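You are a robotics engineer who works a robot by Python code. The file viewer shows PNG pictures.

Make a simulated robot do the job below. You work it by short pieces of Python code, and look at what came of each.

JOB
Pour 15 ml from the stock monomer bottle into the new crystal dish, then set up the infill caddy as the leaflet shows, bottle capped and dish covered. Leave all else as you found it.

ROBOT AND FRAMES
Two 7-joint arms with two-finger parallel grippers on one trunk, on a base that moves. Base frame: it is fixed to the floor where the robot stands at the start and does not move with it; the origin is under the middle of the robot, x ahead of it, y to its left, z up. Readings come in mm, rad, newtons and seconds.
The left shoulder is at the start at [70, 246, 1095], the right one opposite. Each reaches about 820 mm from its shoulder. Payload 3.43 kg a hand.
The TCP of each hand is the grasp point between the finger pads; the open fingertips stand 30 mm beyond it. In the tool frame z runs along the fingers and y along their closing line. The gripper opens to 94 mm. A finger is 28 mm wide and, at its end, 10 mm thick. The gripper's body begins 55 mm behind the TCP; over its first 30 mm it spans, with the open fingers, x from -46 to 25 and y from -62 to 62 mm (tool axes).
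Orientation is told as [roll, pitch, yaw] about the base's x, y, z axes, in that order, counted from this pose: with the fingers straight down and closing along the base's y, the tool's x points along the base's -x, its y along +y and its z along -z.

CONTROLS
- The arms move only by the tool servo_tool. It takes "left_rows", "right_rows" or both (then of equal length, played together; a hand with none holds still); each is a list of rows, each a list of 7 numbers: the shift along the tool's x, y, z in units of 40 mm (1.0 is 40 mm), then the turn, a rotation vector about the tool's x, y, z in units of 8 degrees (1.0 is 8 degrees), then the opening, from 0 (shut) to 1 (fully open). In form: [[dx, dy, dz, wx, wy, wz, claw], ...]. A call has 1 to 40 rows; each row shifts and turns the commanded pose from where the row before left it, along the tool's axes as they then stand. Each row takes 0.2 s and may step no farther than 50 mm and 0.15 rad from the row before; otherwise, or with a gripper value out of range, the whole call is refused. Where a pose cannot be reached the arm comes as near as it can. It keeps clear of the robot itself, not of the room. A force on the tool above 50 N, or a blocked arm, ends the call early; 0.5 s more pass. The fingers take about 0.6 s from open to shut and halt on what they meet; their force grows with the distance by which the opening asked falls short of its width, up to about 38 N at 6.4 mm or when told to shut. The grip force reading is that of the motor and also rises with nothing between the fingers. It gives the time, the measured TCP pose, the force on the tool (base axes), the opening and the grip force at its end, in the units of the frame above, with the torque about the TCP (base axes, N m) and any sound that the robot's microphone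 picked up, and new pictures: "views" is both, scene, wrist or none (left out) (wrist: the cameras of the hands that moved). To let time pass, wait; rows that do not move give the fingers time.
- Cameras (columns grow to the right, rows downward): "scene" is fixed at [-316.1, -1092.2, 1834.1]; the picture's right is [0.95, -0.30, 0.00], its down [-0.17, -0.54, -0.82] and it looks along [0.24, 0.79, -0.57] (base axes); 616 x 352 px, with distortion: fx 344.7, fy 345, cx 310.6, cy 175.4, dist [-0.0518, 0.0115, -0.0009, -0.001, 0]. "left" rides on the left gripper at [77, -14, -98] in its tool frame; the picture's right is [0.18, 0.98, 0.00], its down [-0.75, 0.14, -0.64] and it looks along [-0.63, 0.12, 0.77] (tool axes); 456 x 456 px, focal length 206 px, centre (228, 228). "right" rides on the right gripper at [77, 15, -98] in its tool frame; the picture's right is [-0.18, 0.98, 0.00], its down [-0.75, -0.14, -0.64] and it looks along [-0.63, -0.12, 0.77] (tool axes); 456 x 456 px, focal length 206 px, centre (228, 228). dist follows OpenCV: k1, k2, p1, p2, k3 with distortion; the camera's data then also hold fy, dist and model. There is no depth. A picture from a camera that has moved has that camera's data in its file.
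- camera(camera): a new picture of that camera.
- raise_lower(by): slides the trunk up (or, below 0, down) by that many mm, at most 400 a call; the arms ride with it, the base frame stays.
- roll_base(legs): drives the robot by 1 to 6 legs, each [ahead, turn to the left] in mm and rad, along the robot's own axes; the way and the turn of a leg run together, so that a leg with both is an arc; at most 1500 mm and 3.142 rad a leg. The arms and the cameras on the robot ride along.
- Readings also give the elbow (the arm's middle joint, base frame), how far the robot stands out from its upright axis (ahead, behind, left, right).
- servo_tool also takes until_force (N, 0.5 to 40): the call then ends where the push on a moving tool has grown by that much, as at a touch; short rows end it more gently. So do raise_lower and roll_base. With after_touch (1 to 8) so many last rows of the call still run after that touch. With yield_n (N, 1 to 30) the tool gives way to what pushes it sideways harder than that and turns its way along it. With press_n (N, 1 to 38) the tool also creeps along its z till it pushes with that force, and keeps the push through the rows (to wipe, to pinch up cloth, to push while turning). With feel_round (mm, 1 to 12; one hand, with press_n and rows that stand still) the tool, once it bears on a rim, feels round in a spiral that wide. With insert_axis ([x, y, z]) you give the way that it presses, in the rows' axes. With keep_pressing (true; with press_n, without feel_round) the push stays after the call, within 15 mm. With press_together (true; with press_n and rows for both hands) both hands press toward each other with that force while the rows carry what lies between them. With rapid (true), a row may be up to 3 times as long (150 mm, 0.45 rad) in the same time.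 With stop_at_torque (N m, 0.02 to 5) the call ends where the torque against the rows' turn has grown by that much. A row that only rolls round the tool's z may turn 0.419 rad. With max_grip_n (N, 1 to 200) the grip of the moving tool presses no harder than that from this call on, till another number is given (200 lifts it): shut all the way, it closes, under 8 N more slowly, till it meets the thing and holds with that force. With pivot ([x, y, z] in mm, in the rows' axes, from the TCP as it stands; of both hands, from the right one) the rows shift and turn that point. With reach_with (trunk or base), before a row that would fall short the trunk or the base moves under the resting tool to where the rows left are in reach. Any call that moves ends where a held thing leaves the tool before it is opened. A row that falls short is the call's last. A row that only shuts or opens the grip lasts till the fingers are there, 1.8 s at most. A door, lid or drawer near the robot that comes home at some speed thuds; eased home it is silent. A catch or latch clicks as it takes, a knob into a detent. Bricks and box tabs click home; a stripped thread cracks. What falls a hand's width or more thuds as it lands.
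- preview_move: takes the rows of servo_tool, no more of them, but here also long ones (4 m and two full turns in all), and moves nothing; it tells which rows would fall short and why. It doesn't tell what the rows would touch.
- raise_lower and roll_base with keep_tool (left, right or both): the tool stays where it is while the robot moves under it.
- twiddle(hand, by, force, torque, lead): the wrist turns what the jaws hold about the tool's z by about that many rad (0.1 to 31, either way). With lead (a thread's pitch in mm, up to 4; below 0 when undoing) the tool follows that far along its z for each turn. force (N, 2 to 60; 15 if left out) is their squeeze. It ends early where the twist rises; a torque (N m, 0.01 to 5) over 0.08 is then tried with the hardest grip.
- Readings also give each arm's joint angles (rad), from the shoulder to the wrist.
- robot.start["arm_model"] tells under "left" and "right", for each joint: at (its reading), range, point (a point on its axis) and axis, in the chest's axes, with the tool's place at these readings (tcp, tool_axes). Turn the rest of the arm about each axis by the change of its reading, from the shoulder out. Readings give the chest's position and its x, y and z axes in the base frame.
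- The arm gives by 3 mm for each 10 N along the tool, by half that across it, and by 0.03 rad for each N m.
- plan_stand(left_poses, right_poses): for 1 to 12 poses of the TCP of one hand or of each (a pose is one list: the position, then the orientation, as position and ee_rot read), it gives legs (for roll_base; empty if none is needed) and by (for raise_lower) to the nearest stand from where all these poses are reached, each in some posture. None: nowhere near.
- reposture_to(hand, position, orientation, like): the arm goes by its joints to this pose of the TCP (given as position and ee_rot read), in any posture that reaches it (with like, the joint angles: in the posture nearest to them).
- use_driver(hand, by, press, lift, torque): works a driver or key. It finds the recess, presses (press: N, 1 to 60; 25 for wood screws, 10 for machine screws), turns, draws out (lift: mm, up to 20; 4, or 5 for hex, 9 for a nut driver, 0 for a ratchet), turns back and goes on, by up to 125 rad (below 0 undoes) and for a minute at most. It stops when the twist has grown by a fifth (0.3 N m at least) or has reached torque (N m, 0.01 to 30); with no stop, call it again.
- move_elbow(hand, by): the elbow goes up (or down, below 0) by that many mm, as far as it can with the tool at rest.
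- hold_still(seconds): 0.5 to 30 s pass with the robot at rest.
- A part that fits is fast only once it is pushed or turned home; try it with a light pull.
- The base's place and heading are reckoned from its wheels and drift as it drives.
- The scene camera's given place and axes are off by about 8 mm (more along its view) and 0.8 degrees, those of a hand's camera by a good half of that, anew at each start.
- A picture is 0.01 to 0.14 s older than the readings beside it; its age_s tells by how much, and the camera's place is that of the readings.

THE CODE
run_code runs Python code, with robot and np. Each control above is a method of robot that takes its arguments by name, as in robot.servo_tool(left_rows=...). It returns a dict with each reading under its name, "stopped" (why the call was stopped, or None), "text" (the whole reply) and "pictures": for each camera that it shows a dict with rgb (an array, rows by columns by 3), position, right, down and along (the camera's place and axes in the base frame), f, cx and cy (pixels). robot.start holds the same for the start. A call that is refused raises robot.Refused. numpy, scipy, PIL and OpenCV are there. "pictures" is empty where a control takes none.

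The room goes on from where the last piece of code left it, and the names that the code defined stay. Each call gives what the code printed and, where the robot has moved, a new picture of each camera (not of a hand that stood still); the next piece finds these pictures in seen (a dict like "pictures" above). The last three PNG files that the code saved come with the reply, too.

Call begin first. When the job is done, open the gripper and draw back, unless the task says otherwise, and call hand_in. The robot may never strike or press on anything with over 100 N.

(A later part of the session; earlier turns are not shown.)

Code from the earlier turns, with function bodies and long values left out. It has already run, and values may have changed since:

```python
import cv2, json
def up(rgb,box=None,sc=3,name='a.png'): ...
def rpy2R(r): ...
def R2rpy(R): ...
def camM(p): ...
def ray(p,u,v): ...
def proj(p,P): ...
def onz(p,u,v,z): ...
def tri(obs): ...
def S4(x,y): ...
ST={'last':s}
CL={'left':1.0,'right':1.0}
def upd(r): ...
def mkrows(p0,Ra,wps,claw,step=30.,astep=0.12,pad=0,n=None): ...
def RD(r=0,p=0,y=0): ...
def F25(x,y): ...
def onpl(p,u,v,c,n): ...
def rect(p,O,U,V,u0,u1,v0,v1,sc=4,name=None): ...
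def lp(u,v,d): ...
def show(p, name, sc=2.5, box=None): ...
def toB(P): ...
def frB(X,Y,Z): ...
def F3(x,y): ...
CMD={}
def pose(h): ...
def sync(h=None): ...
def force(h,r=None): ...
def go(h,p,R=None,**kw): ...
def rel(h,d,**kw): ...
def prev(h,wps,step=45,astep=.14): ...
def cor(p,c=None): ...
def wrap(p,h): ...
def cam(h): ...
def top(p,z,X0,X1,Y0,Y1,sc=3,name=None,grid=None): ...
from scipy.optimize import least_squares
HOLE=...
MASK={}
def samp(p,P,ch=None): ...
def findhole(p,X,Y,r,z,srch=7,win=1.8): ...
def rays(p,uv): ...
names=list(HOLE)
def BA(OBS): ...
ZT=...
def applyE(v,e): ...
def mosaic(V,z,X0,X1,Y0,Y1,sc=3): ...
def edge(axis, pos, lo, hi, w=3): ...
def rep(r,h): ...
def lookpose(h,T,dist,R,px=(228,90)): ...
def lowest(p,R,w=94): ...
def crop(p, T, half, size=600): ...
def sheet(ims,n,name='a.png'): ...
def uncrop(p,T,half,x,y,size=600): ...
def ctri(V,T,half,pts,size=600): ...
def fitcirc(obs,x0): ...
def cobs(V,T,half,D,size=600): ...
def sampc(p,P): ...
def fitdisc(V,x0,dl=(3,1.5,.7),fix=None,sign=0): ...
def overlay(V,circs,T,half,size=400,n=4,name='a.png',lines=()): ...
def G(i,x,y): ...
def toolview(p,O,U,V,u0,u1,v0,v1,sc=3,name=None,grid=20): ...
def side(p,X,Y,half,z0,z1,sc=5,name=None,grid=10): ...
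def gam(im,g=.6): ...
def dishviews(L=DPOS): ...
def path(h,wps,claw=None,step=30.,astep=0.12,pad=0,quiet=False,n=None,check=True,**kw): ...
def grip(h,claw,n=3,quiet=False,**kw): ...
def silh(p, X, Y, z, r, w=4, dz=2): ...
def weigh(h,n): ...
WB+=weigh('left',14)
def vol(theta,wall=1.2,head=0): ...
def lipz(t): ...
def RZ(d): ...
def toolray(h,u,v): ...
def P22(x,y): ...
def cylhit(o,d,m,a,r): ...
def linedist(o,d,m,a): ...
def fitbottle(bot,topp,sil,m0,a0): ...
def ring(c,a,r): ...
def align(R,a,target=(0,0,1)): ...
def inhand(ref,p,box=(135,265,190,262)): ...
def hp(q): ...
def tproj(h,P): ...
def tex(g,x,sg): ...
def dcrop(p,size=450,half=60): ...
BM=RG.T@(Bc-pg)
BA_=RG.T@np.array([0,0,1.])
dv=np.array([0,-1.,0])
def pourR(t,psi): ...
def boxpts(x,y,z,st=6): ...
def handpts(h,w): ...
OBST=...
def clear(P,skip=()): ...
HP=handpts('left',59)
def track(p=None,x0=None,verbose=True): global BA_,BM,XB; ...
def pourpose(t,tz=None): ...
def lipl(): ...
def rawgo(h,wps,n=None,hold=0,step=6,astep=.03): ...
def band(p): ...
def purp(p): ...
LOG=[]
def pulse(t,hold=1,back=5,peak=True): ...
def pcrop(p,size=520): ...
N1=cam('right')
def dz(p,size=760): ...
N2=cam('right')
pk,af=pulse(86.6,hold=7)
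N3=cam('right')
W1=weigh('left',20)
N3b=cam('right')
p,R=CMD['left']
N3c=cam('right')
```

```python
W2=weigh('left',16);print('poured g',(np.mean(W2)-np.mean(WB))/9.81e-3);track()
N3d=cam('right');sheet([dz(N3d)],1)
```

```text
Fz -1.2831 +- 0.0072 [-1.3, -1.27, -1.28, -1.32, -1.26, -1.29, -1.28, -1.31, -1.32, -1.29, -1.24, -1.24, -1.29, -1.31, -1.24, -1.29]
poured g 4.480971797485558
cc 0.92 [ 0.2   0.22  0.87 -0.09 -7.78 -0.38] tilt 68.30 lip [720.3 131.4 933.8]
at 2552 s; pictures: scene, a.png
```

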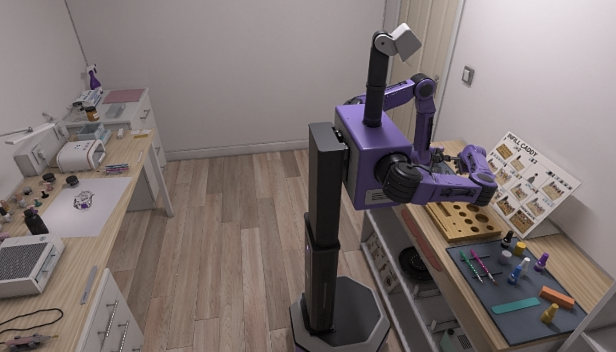

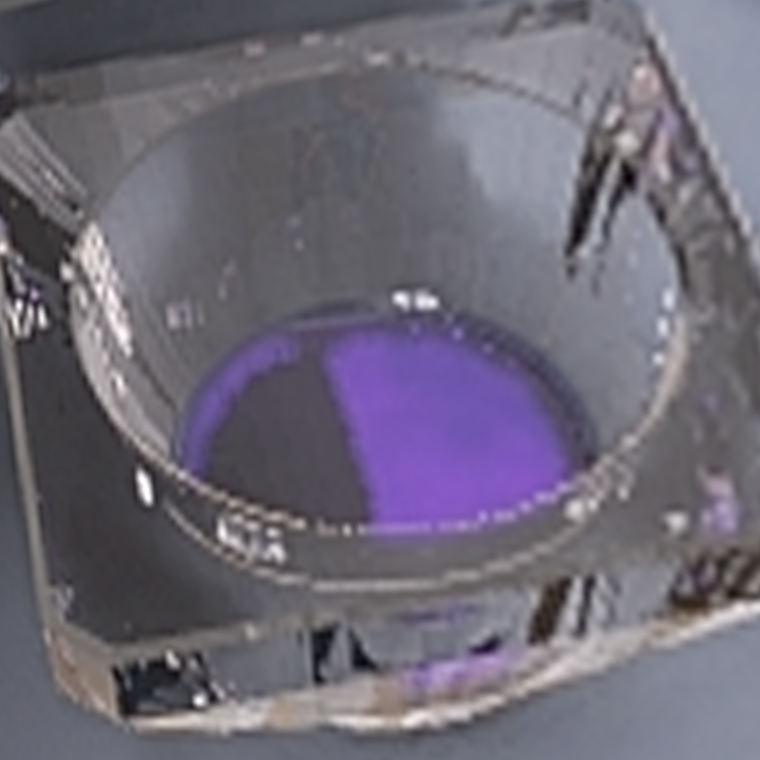

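```python
def U40(p,L): return [uncrop(p,[724.2,122.8,862],40,x,y,760) for x,y in L]
def rimfit(p,L):
    P=np.array([onz(p,*q,879.4)[:2] for q in U40(p,L)])
    s_=least_squares(lambda x:np.hypot(*(P-x[:2]).T)-x[2],[724,123,30],loss='soft_l1');return s_.x,s_.fun.std()
def levelfit(p,L,c):
    Q=U40(p,L);s_=least_squares(lambda x:[np.hypot(*(onz(p,*q,x[0])[:2]-c[:2]))-x[1] for q in Q],[848,24]);return s_.x,s_.fun.std()
E0=LOG[-4][3]
c0,e=rimfit(E0,[(54,285),(88,195),(190,102),(370,53),(545,103),(645,195),(672,300),(625,432),(505,502),(355,522),(205,480),(97,392)]);print(c0,e)
print('purple edge',levelfit(E0,[(170,455),(185,400),(240,340),(300,315),(370,305),(440,315),(500,350),(550,405),(572,450)],c0))
c1,e=rimfit(N3d,[(68,290),(100,205),(200,110),(385,63),(560,110),(660,200),(687,310),(640,440),(520,510),(370,530),(220,490),(110,400)]);print(c1,e)
print('level',levelfit(N3d,[(172,455),(185,400),(240,340),(300,308),(370,297),(450,305),(520,340),(575,395),(598,450)],c1))
def unwrap(p,c,r0=23.5,z0=846.5,zs=np.arange(866,836,-.1)):
    az=np.arctan2(*(c[:2]-p['position'][:2])[::-1]);ts=az+np.radians(np.arange(80,-80,-.25))
    r=r0+(zs-z0)*(30.3-r0)/(879.4-z0)
    P=np.stack([c[0]+r[:,None]*np.cos(ts),c[1]+r[:,None]*np.sin(ts),zs[:,None]+0*ts],-1)
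    q=proj(p,P.reshape(-1,3)).reshape(P.shape[:2]+(2,)).astype(np.float32);im=gam(cv2.remap(p['rgb'],q[...,0],q[...,1],cv2.INTER_CUBIC),.8).copy()
    for z in range(838,866,2):
        y=int((866-z)*10)
        for x in(0,310,620): cv2.line(im,(x,y),(x+8,y),(255,0,0),1)
        cv2.putText(im,str(z),(10,y+4),0,.35,(255,255,0),1)
    return im
sheet([unwrap(E0,c0),unwrap(N1,c0),unwrap(N2,c0),unwrap(N3,c0),unwrap(N3d,c1)],2)
```

```text
[723.22  123.41   30.453] 0.5838248556921936
purple edge (array([848.811,  22.038]), np.float64(0.36061972651326))
[723.92  121.811  30.405] 0.44686093758130174
level (array([850.106,  23.322]), np.float64(0.21648206302747822))
at 2552 s; pictures: a.png
```

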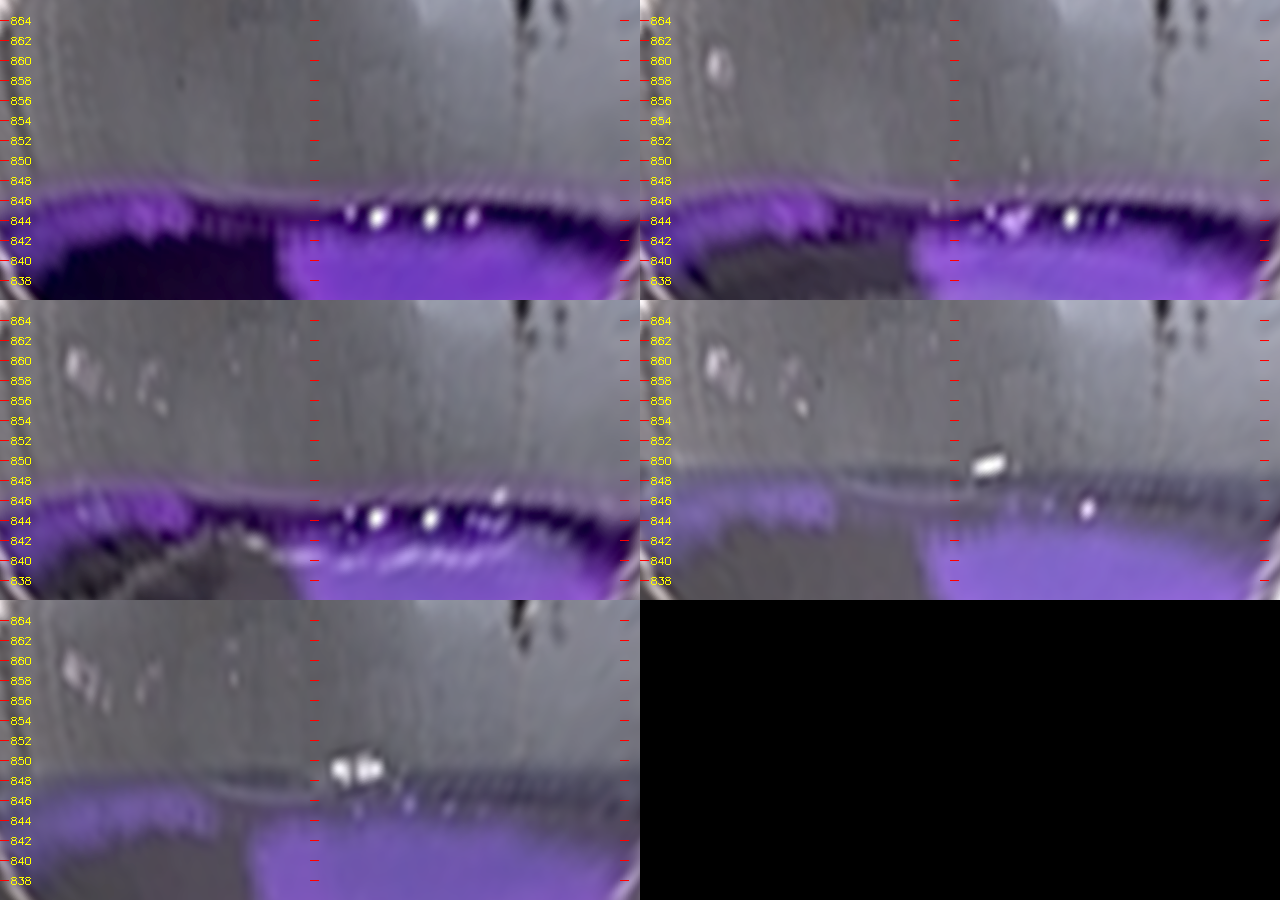

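```python
OBST['dish']=(724.9,121.2,47,880);PSI=72
def pourpose(t,tz=None):
    tz=t if tz is None else tz
    R,upp=pourR(t,PSI);L=np.array([724.9,121.2,max(lipz(tz),921)+np.interp(tz,[60,78],[22,0])])-8*dv
    return L+11.8*upp-R@BM,R
track()
for t,tz in((70,70),(78,78),(82,87),(87,87)):
    p,R=pourpose(t,tz);print(t,p.round(0),clear(p+HP@R.T))
assert prev('left',[pourpose(70),pourpose(82,87),pourpose(89)])
path('left',[pourpose(76)],astep=.03,step=6,pad=1,quiet=True);track()
pk,af=pulse(86.9,hold=7);upd(robot.hold_still(seconds=4));N4=cam('right');track()
sheet([pcrop(pk,760),dz(N4)],2);sheet([unwrap(N3d,c1),unwrap(N4,c1)],2,'b.png')
```

```text
cc 0.92 [ 0.21  0.21  0.85 -0.08 -7.79 -0.37] tilt 68.30 lip [720.3 131.4 933.8]
70 [718. 200. 920.] {'dish': 7.2, 'mat': 29.8}
78 [718. 201. 920.] {'pink': 23.2, 'dish': 8.7}
82 [718. 200. 925.] {'pink': 23.1, 'dish': 10.3}
87 [718. 200. 931.] {'pink': 22.6, 'dish': 11.2}
every row is in reach
cc 0.91 [ 0.21  0.21  0.89 -0.09 -7.76 -0.38] tilt 76.22 lip [727.  129.1 923.8]
pulse 86.9 read 86.92 purple [7.8 4.6 4.3 4. ] t 2559.7
cc 0.91 [ 0.22  0.22  0.82 -0.12 -7.88 -0.41] tilt 82.16 lip [726.8 130.2 919.8]
at 2564 s; pictures: scene, left, a.png, b.png
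```

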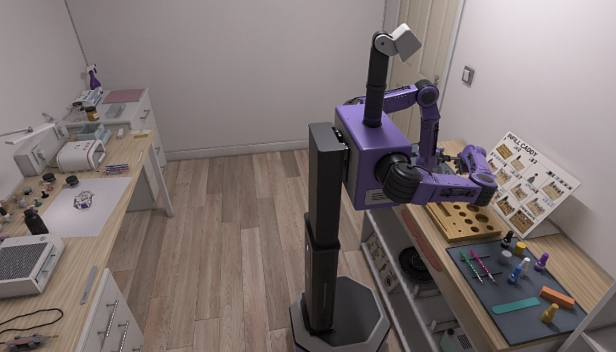

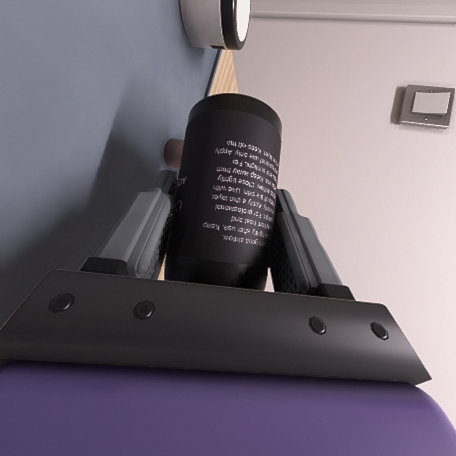

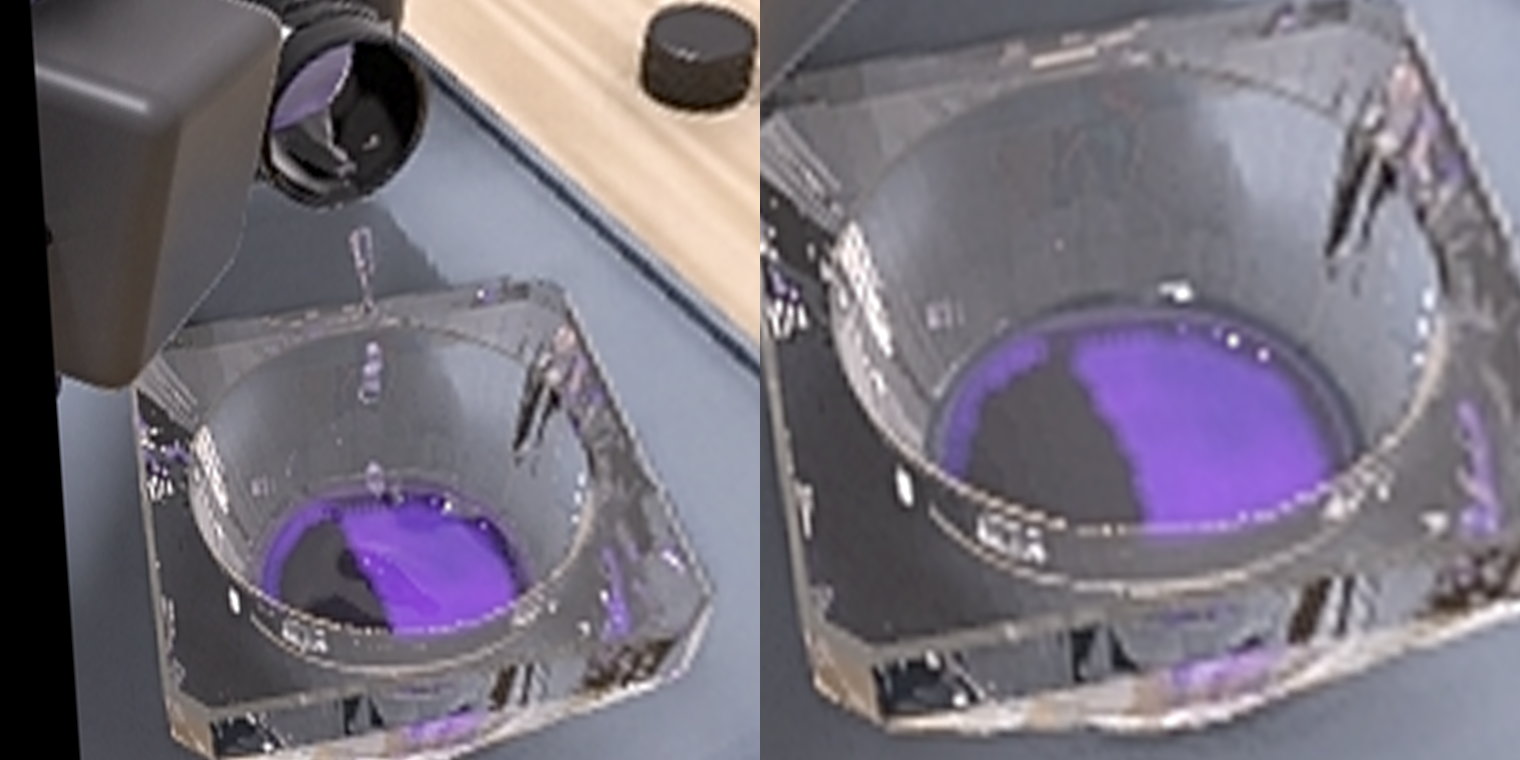

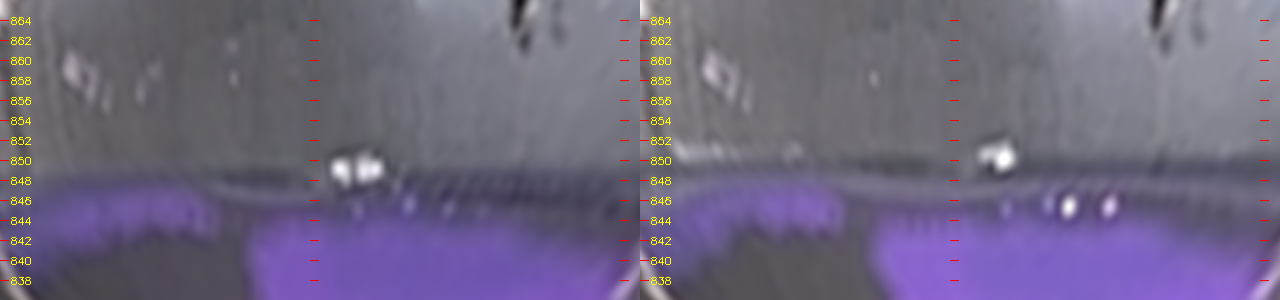

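```python
pk,af=pulse(87.3,hold=7);upd(robot.hold_still(seconds=4));N5=cam('right');track()
pk2,af=pulse(87.55,hold=7);upd(robot.hold_still(seconds=4));N6=cam('right');track()
sheet([pcrop(pk2,760),dz(N6)],2);sheet([unwrap(n,c1) for n in(N3d,N4,N5,N6)],2,'b.png')
```

```text
pulse 87.3 read 87.53 purple [12.3  7.9  5.5  4.6] t 2568.2
cc 0.91 [ 0.23  0.23  0.78 -0.16 -8.   -0.43] tilt 82.51 lip [726.3 129.4 920.1]
pulse 87.55 read 87.66 purple [12.5  8.   5.7  4.5] t 2576.4
cc 0.91 [ 0.23  0.23  0.79 -0.18 -8.07 -0.43] tilt 82.82 lip [727.2 129.6 919.8]
at 2580 s; pictures: scene, a.png, b.png
```

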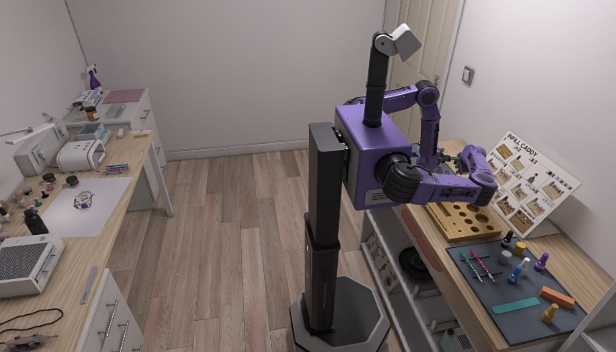

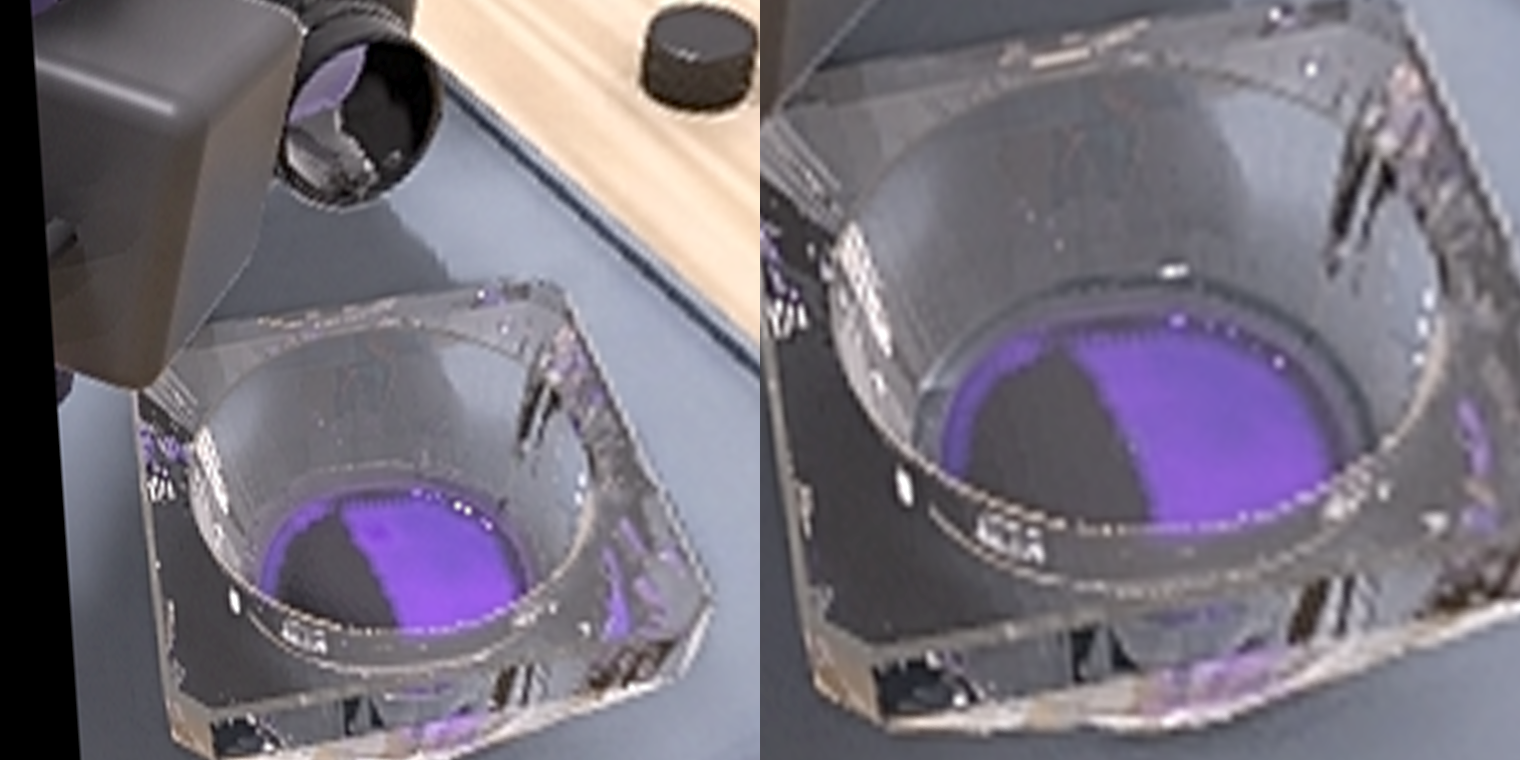

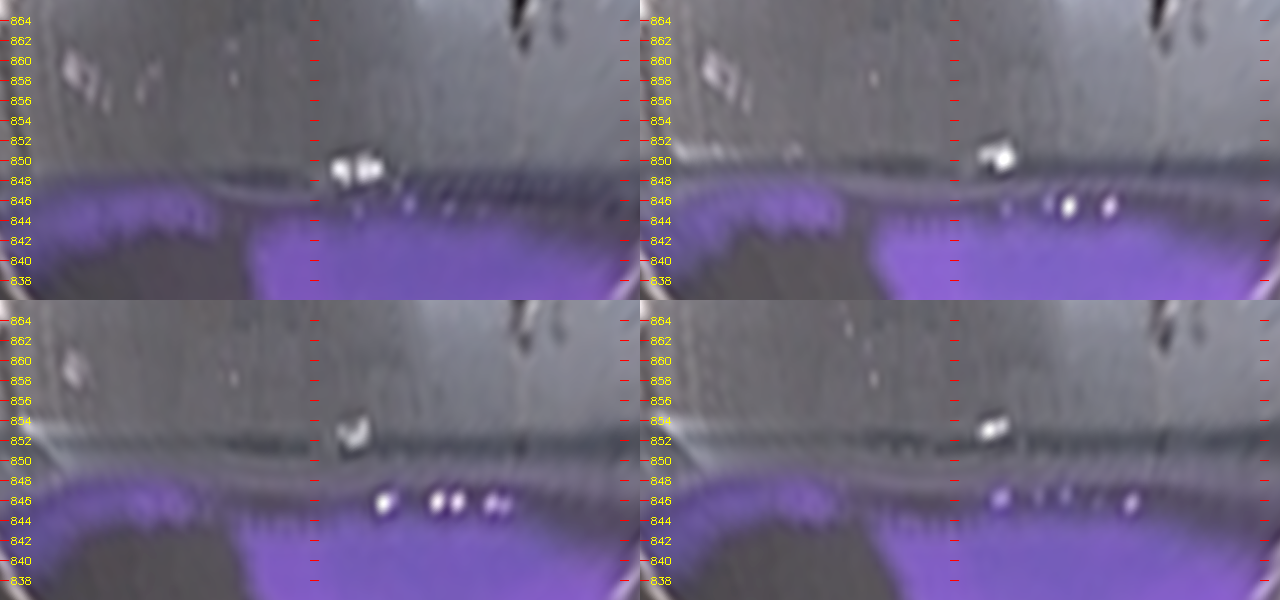

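```python
print('level',levelfit(N6,[(156,445),(165,385),(220,325),(300,284),(375,273),(460,283),(540,320),(595,380),(618,440)],c1))
def totilt(ts): 
    for t in ts: path('left',[pourpose(t)],astep=.035,step=7,quiet=True)
totilt((76,68,58,45,30,15));rep(ST['last'],'left');track();upd(robot.hold_still(seconds=5))
W3=weigh('left',24);print('poured g',(np.mean(W3)-np.mean(WB))/9.81e-3);track()
N6b=cam('right');sheet([dz(N6b)],1);sheet([unwrap(n,c1) for n in(N6,N6b)],2,'b.png')
```

```text
level (array([852.232,  25.251]), np.float64(0.2858143902112809))
t=2590.6 left p=[718.6 160.2 980.2] rpy=[ 18.9 -38.  -30.1] F=[ 0.  -0.3 -0.4] M=[0.01 0.   0.03] w=60.6 g=36.5 el=[ 420.  310. 1371.] 
cc 0.94 [ 0.3   0.26  0.57 -0.2  -8.37 -0.48] tilt 15.25 lip [ 724.8  128.4 1044.2]
Fz -1.2267 +- 0.0059 [-1.19, -1.22, -1.25, -1.25, -1.2, -1.24, -1.24, -1.19, -1.18, -1.21, -1.25, -1.26, -1.22, -1.22, -1.19, -1.22, -1.3, -1.21, -1.25, -1.22, -1.25, -1.19, -1.26, -1.23]
poured g 10.236153584777455
cc 0.94 [ 0.38  0.33  0.84 -0.44 -9.82 -0.61] tilt 14.98 lip [ 722.7  128.9 1044.2]
at 3316 s; pictures: scene, left, a.png, b.png
```

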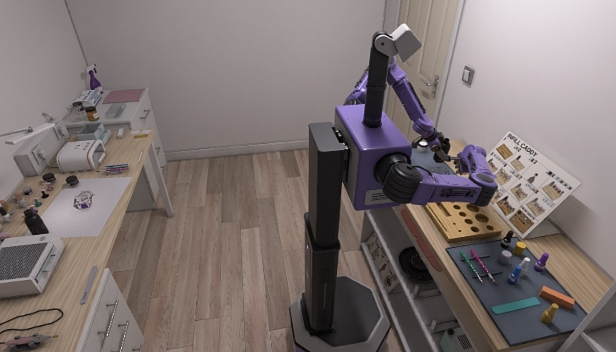

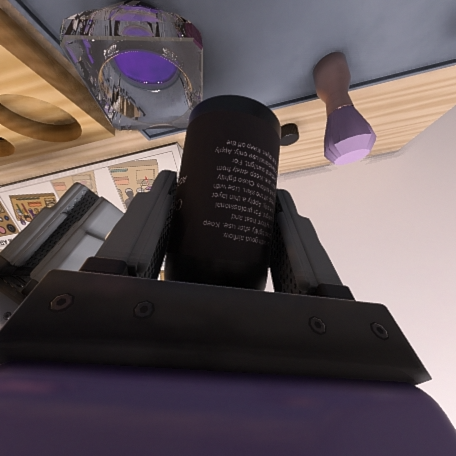

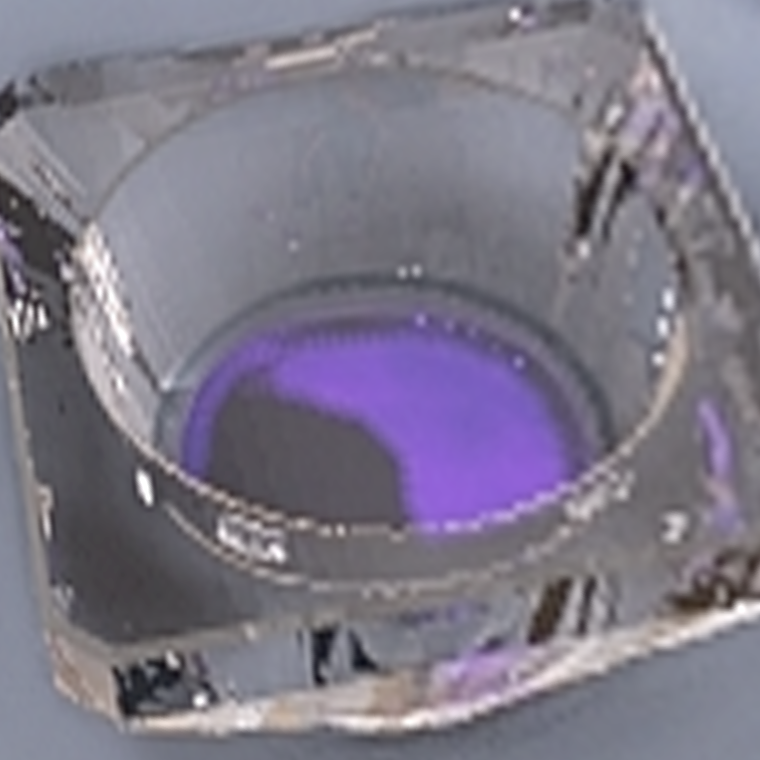

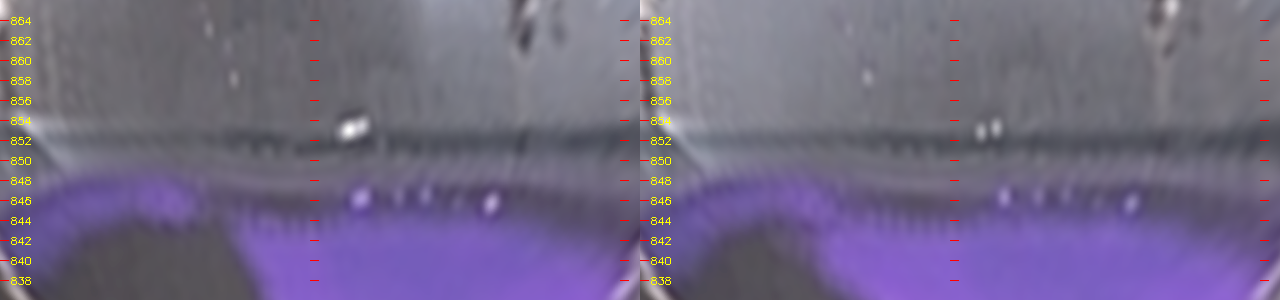

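```python
for t,tz in((70,70),(78,78),(83,88),(88,88)):
    p,R=pourpose(t,tz);print(t,p.round(0),clear(p+HP@R.T))
totilt((30,45,58,68,76));track();upd(robot.hold_still(seconds=2))
pk,af=pulse(87.8,hold=7);upd(robot.hold_still(seconds=4));N7=cam('right');track()
sheet([pcrop(pk,760),dz(N7)],2);sheet([unwrap(n,c1) for n in(N6,N7)],2,'b.png')
```

```text
70 [717. 199. 920.] {'dish': 6.9}
78 [717. 200. 920.] {'pink': 23.0, 'dish': 8.1}
83 [717. 200. 926.] {'pink': 22.9, 'dish': 10.0}
88 [717. 199. 933.] {'pink': 22.3, 'dish': 10.8}
cc 0.92 [ 0.31  0.35  1.15 -0.44 -9.66 -0.61] tilt 76.17 lip [728.6 130.5 922.7]
pulse 87.8 read 87.90 purple [10.   5.4  4.4  4.6] t 3332.0
cc 0.91 [ 0.32  0.34  1.1  -0.42 -9.77 -0.61] tilt 83.03 lip [728.  130.5 921.9]
at 3336 s; pictures: scene, left, a.png, b.png
```

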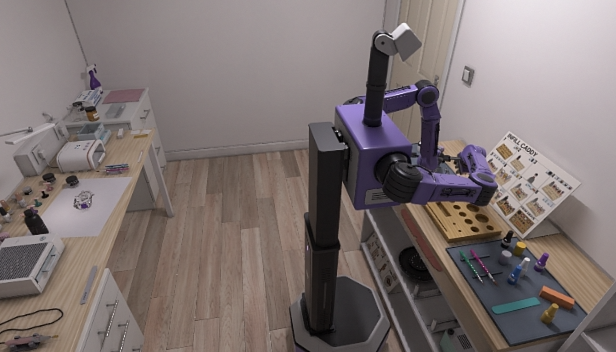

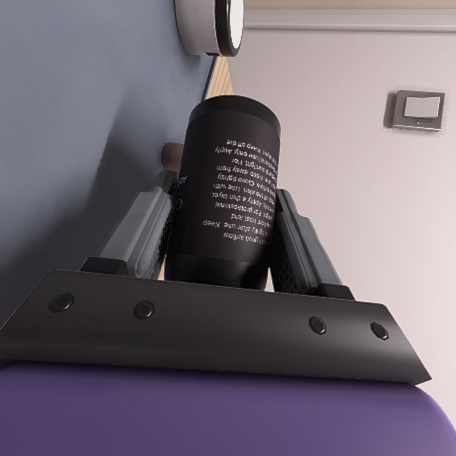

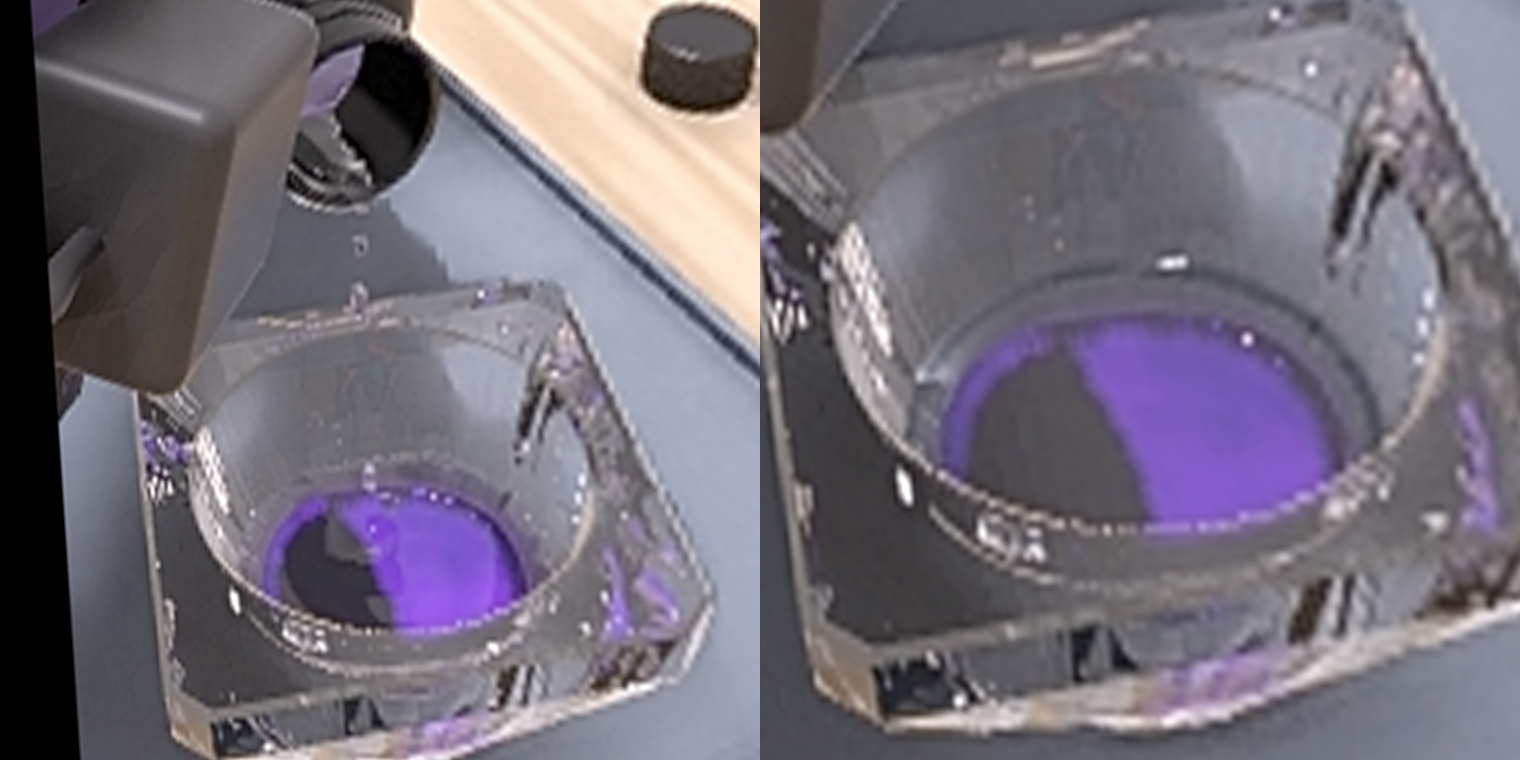

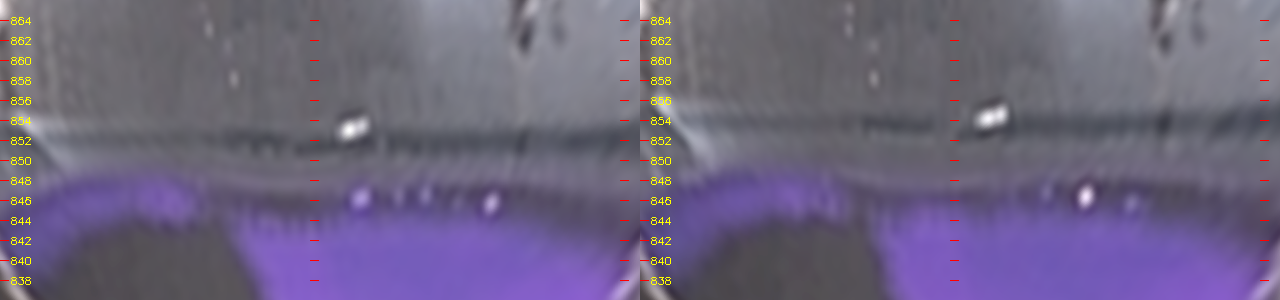

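```python
pk,af=pulse(87.95,hold=6);upd(robot.hold_still(seconds=4));N8=cam('right');track()
sheet([pcrop(pk,760),dz(N8)],2);sheet([unwrap(n,c1) for n in(N6,N7,N8)],2,'b.png')
```

```text
pulse 87.95 read 87.98 purple [14.7  9.3  7.   5.1] t 3340.1
cc 0.91 [ 0.32  0.35  1.1  -0.43 -9.86 -0.61] tilt 82.89 lip [727.3 130.3 921.2]
at 3344 s; pictures: scene, a.png, b.png
```

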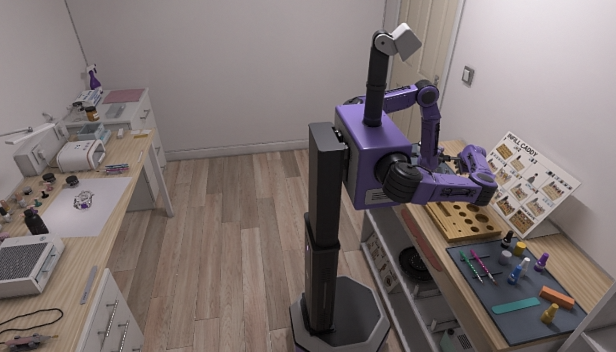

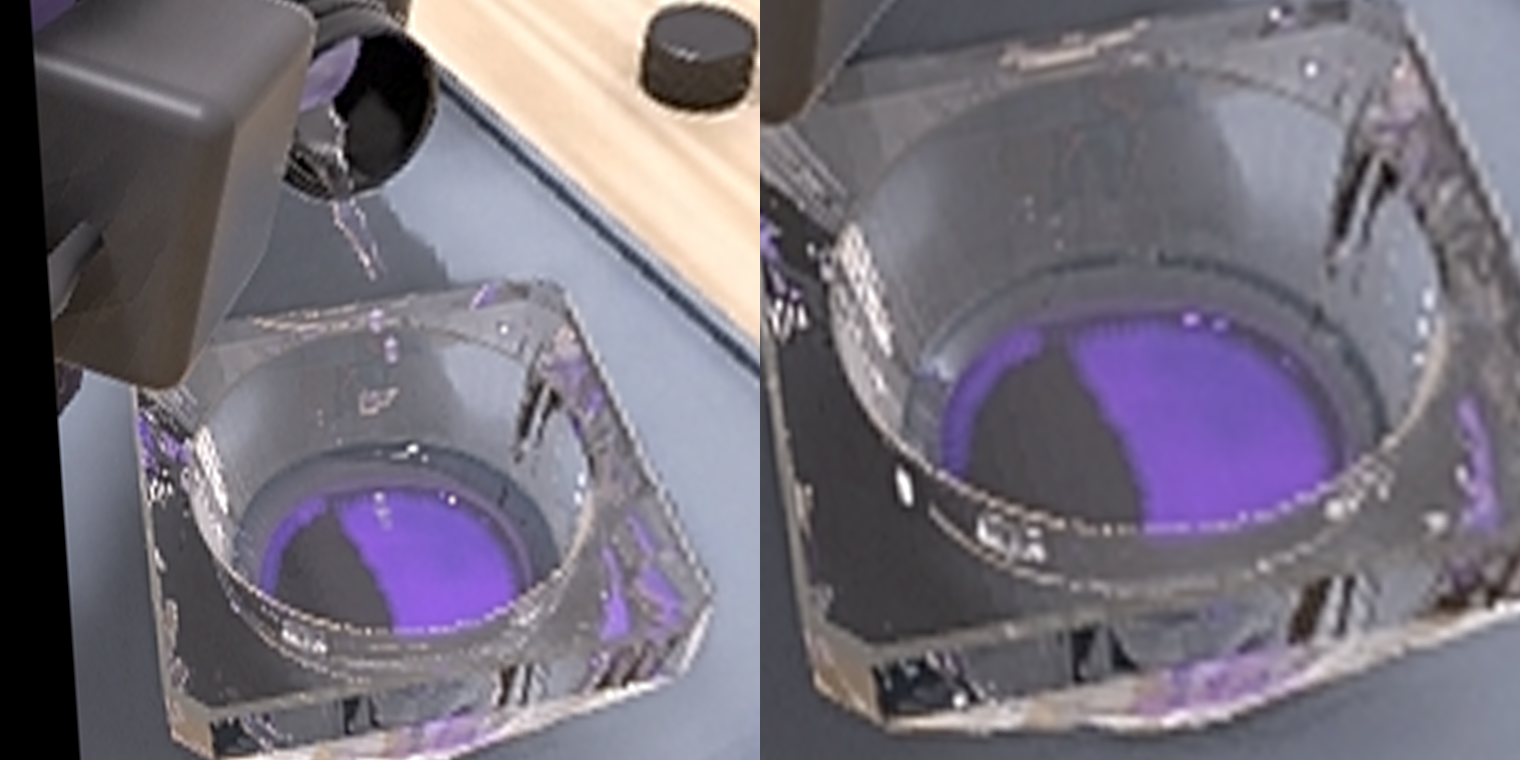

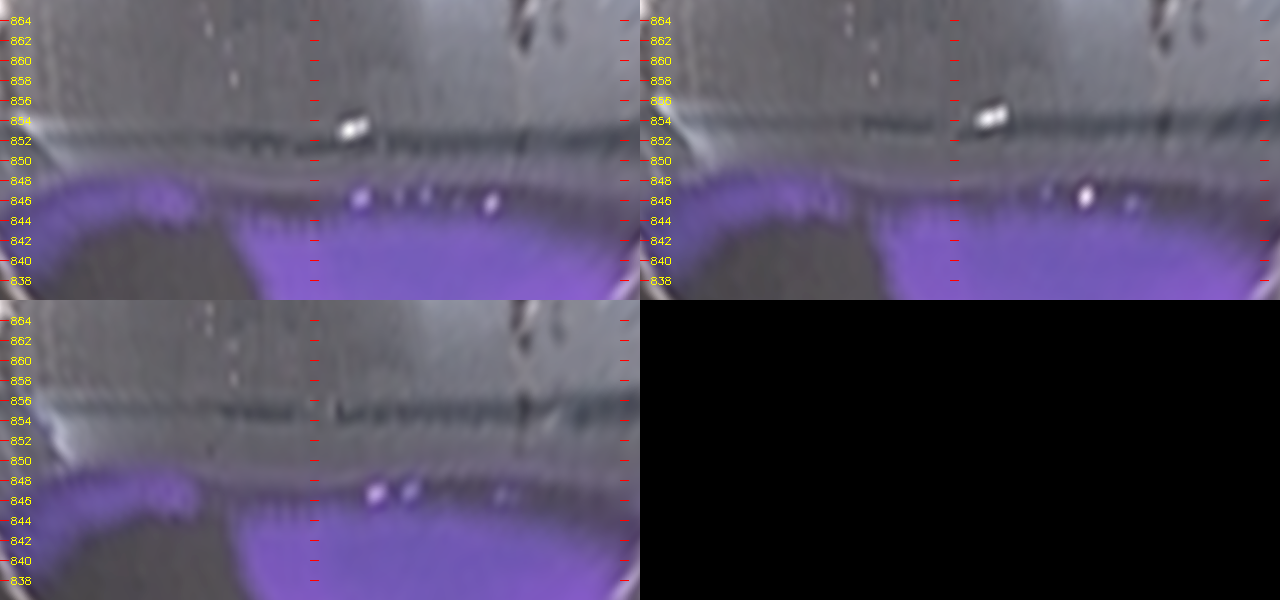

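```python
totilt((76,68,58,45,30,15));track()
path('left',[([712,215,1000],pourR(0,PSI)[0])],step=10,astep=.04);track();upd(robot.hold_still(seconds=5))
W4=weigh('left',28);print('poured g',(np.mean(W4)-np.mean(WB))/9.81e-3);track()
N8b=cam('right');sheet([dz(N8b),pcrop(N8b,760)],2)
```

```text
cc 0.94 [  0.38   0.37   0.93  -0.43 -10.11  -0.63] tilt 15.12 lip [ 727.1  130.  1044.8]
t=3357.2 left p=[714.5 215.1 999.8] rpy=[  0.2 -42.4 -17.9] F=[ 0.   0.  -1.2] M=[-0.    0.02 -0.02] w=60.6 g=35.9 el=[ 368.  354. 1366.] 
cc 0.95 [  0.41   0.34   0.95  -0.39 -10.08  -0.58] tilt 0.32 lip [ 710.3  210.8 1069.3]
Fz -1.1821 +- 0.0055 [-1.14, -1.24, -1.21, -1.17, -1.24, -1.17, -1.14, -1.25, -1.19, -1.17, -1.2, -1.14, -1.17, -1.21, -1.12, -1.15, -1.16, -1.18, -1.15, -1.13, -1.18, -1.21, -1.2, -1.18, -1.19, -1.16, -1.22, -1.23]
poured g 14.774768215135216
cc 0.94 [ 0.59  0.27  0.98 -0.71 -9.79 -0.62] tilt 0.34 lip [ 718.6  201.3 1069.1]
at 4202 s; pictures: scene, left, a.png
```

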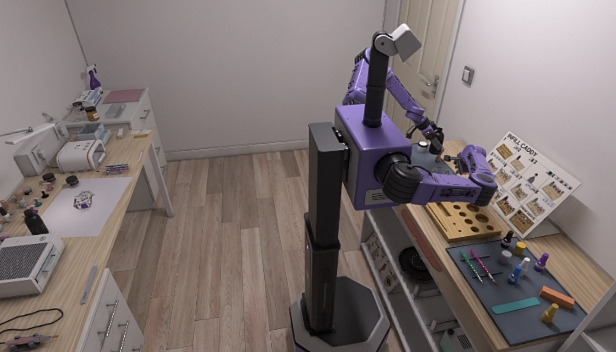

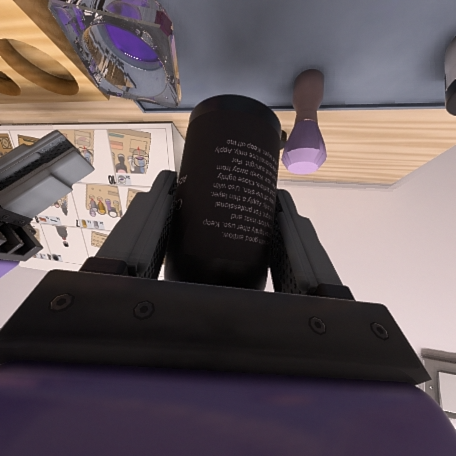

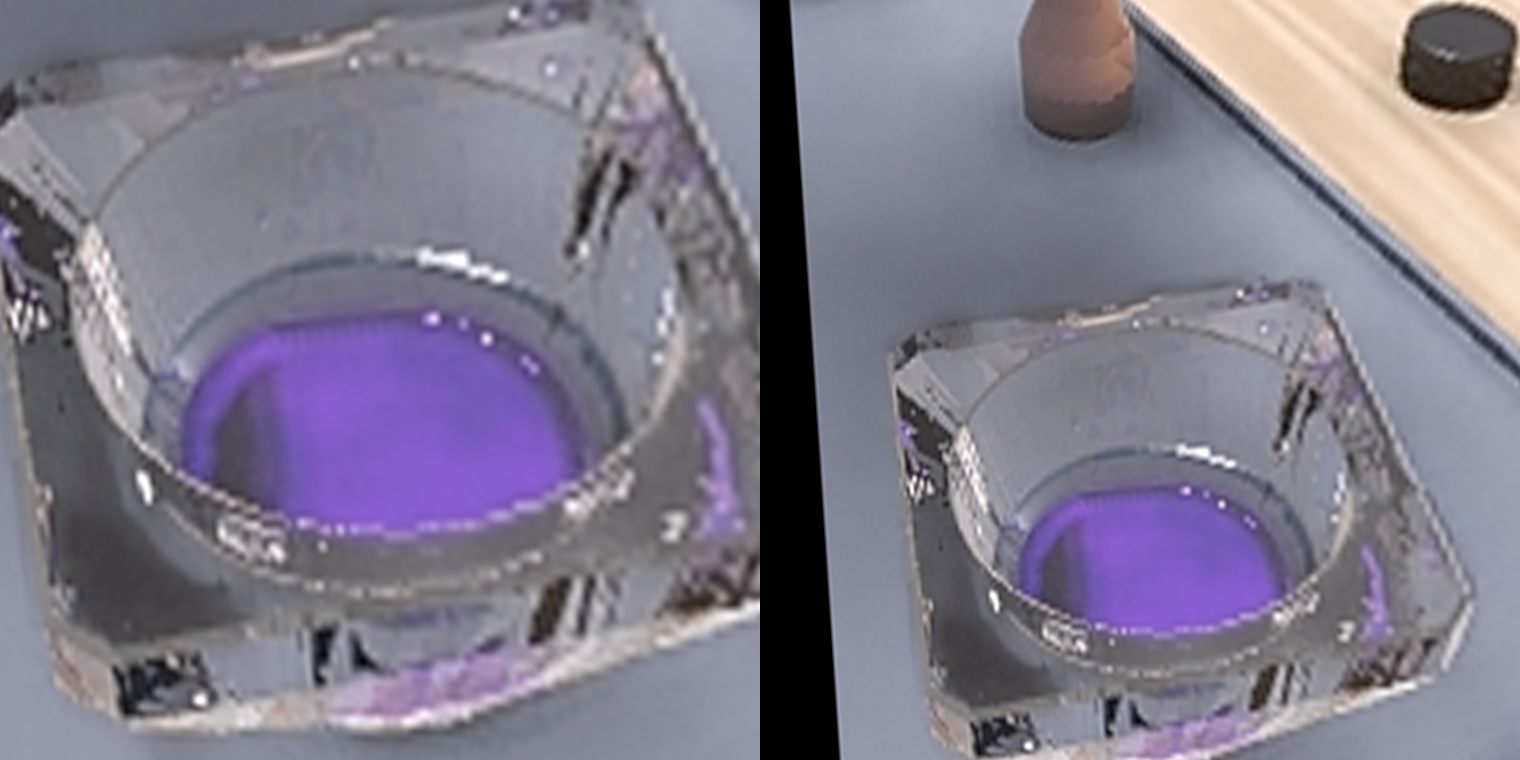

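```python
def refine(p,holes=None,verbose=True,srch=4):
    q=cor(p);uv=[];idx=[];hs=holes or names
    for it in range(2):
        uv=[];idx=[]
        for nm in hs:
            o=findhole(q,*HOLE[nm],ZT,srch if it==0 else 0,1.5 if it==0 else 1.)
            if o is not None: uv.append(o);idx+=[nm]*len(o)
        if not uv: print('no fiducials');return applyE(p,np.zeros(6))
        uv=np.vstack(uv);H=np.array([HOLE[k] for k in idx])
        def f(e):
            qq=applyE(p,e);d=rays(qq,uv);o=qq['position'];P=o+d*((ZT-o[2])/d[:,2])[:,None]
            return np.r_[(np.hypot(*(P[:,:2]-H[:,:2]).T)-H[:,2])/.4,e/np.array([1.2,1.2,1.2,.002,.002,.003])]
        s_=least_squares(f,np.zeros(6),loss='cauchy',x_scale=[1,1,1,.003,.003,.003]);q=applyE(p,s_.x)
    q.pop('fl',None)
    if verbose: print(' refine',p['h'],sorted(set(idx)),len(idx),'med %.2f'%(np.median(abs(s_.fun))*.4),s_.x[:3].round(2),np.degrees(s_.x[3:]).round(2))
    return q
def fingermask(h,w):
    m=np.zeros((456,456),np.uint8)
    for k in(-1,1):
        P=boxpts((-15,15),(k*(w/2-1),k*(w/2+16)),(-50,31),100);cv2.fillConvexPoly(m,cv2.convexHull(tproj(h,P).astype(np.int32)),1)
    m[270:]=1;return cv2.dilate(m,np.ones((5,5)))>0
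MASK0=dict(MASK)
def cam(h):
    p=robot.camera(camera=h)['pictures'][h]
    q=wrap(p,h);q['w']=ST['last'][h+'_grip_width'];MASK[h]=fingermask(h,q['w']);return q
Rob=RD(0,-42,88);po,c=lookpose('right',[741,5,875],215,Rob,(228,100));print(po,c)
path('right',[([740,-20,1000],RD(0,-42,75)@RZ(50)),(po,Rob)],claw=1.0)
Rb=align(RD(0,-42,-5),BA_);BOT=BM-135.5*BA_
def over(X,Y,z,R,pt): return np.array([X,Y,z])-R@pt
path('left',[(over(741,120,935,Rb,BOT),Rb),(over(741,5.2,930,Rb,BOT),Rb),(over(741,5.2,873,Rb,BOT),Rb)],step=12,astep=.05,pad=2)
Lq=refine(cam('left'),['blue','white','black','pink']);track(Lq);Rq=refine(cam('right'))
BOT=BM-135.5*BA_;print('bottom est',Lq['tp_true']+Lq['tR_true']@BOT,Lq['tR_true']@BA_)
for nm,q in(('L',Lq),('R',Rq)):
    for z in(879,888,900): print(nm,z,np.round(silh(q,740.8,5.2,z,29.3)[1],1).tolist())
sheet([gam(side(q,740.8,5.2,55,840,940,6)) for q in(Lq,Rq)],2)
```

```text
[749.025 -37.497 994.098] [ 730.133 -158.566 1014.115]
t=4205.7 right p=[747.5 -39.4 994.9] rpy=[ -0.  -42.   88.3] F=[-0.6 -0.1  0.3] M=[-0.    0.02  0.02] w=93.8 g=0.1 el=[ 520. -419. 1138.] 
t=4211.1 left p=[741.6   8.9 950.1] rpy=[ -5.  -41.1  -1.4] F=[13.3 15.8 27.2] M=[-1.62  1.76 -0.27] w=60.4 g=36.0 el=[ 499.  244. 1318.] 
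Traceback (most recent call last):
  File "code77", line 31, in <module>
    path('left',[(over(741,120,935,Rb,BOT),Rb),(over(741,5.2,930,Rb,BOT),Rb),(over(741,5.2,873,Rb,BOT),Rb)],step=12,astep=.05,pad=2)
    ~~~~^^^^^^^^^^^^^^^^^^^^^^^^^^^^^^^^^^^^^^^^^^^^^^^^^^^^^^^^^^^^^^^^^^^^^^^^^^^^^^^^^^^^^^^^^^^^^^^^^^^^^^^^^^^^^^^^^^^^^^^^^^^^
  File "code35", line 19, in path
    rep(r,h);raise RuntimeError('off target by %s %s'%((pm-p).round(1),np.degrees(Ro.from_matrix(Rm.T@R).magnitude()).round(1)))
             ^^^^^^^^^^^^^^^^^^^^^^^^^^^^^^^^^^^^^^^^^^^^^^^^^^^^^^^^^^^^^^^^^^^^^^^^^^^^^^^^^^^^^^^^^^^^^^^^^^^^^^^^^^^^^^^^^^^
RuntimeError: off target by [ 8.5  3.4 11. ] 3.8
at 4211 s; pictures: scene, right, left
```

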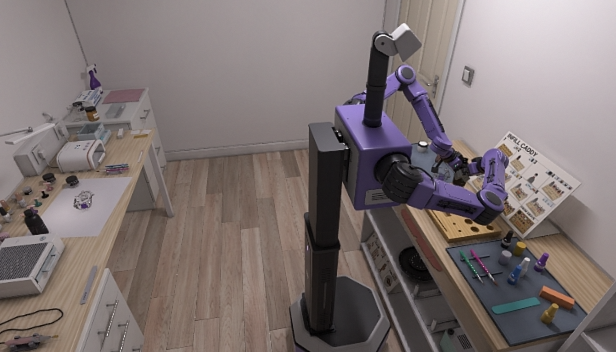

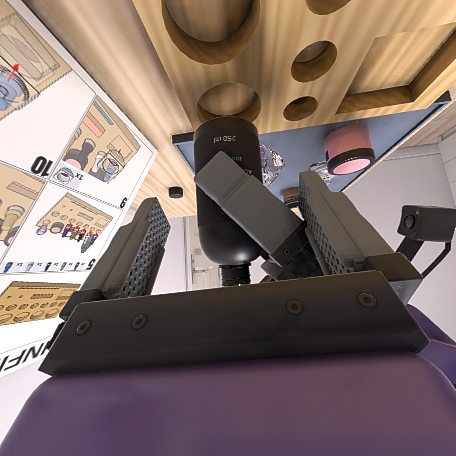

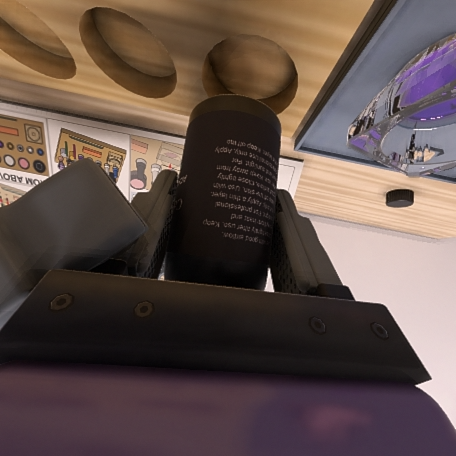

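```python
pl,Rl=CMD['left'];pr,Rr=CMD['right']
rl=mkrows(pl,Rl,[(pl+[0,12,35],Rl)],CL['left'],n=3)+[[0,0,0,0,0,0,CL['left']]]*3
rr=[[0,0,0,0,0,0,CL['right']]]*1+mkrows(pr,Rr,[(pr+[0,-100,0],Rr)],CL['right'],n=5)
r=upd(robot.servo_tool(left_rows=rl,right_rows=rr));sync();rep(r,'left');rep(r,'right');track()
```

```text
t=4213.6 left p=[736.5  15.2 974.8] rpy=[ -0.3 -42.9  -4.6] F=[ 0.3 -0.7 -0.9] M=[-0.02  0.02  0.03] w=60.9 g=36.7 el=[ 490.  247. 1339.] 
t=4213.6 right p=[ 746.4 -139.8  994.8] rpy=[ -0.4 -42.1  88.4] F=[0.1 0.1 0. ] M=[-0.01  0.01 -0.02] w=93.7 g=0.2 el=[ 494. -493. 1133.] 
cc 0.94 [ 0.63  0.26  0.97 -0.73 -9.76 -0.61] tilt 0.48 lip [ 732.3   17.6 1044.1]
at 4214 s; pictures: scene, right, left
```

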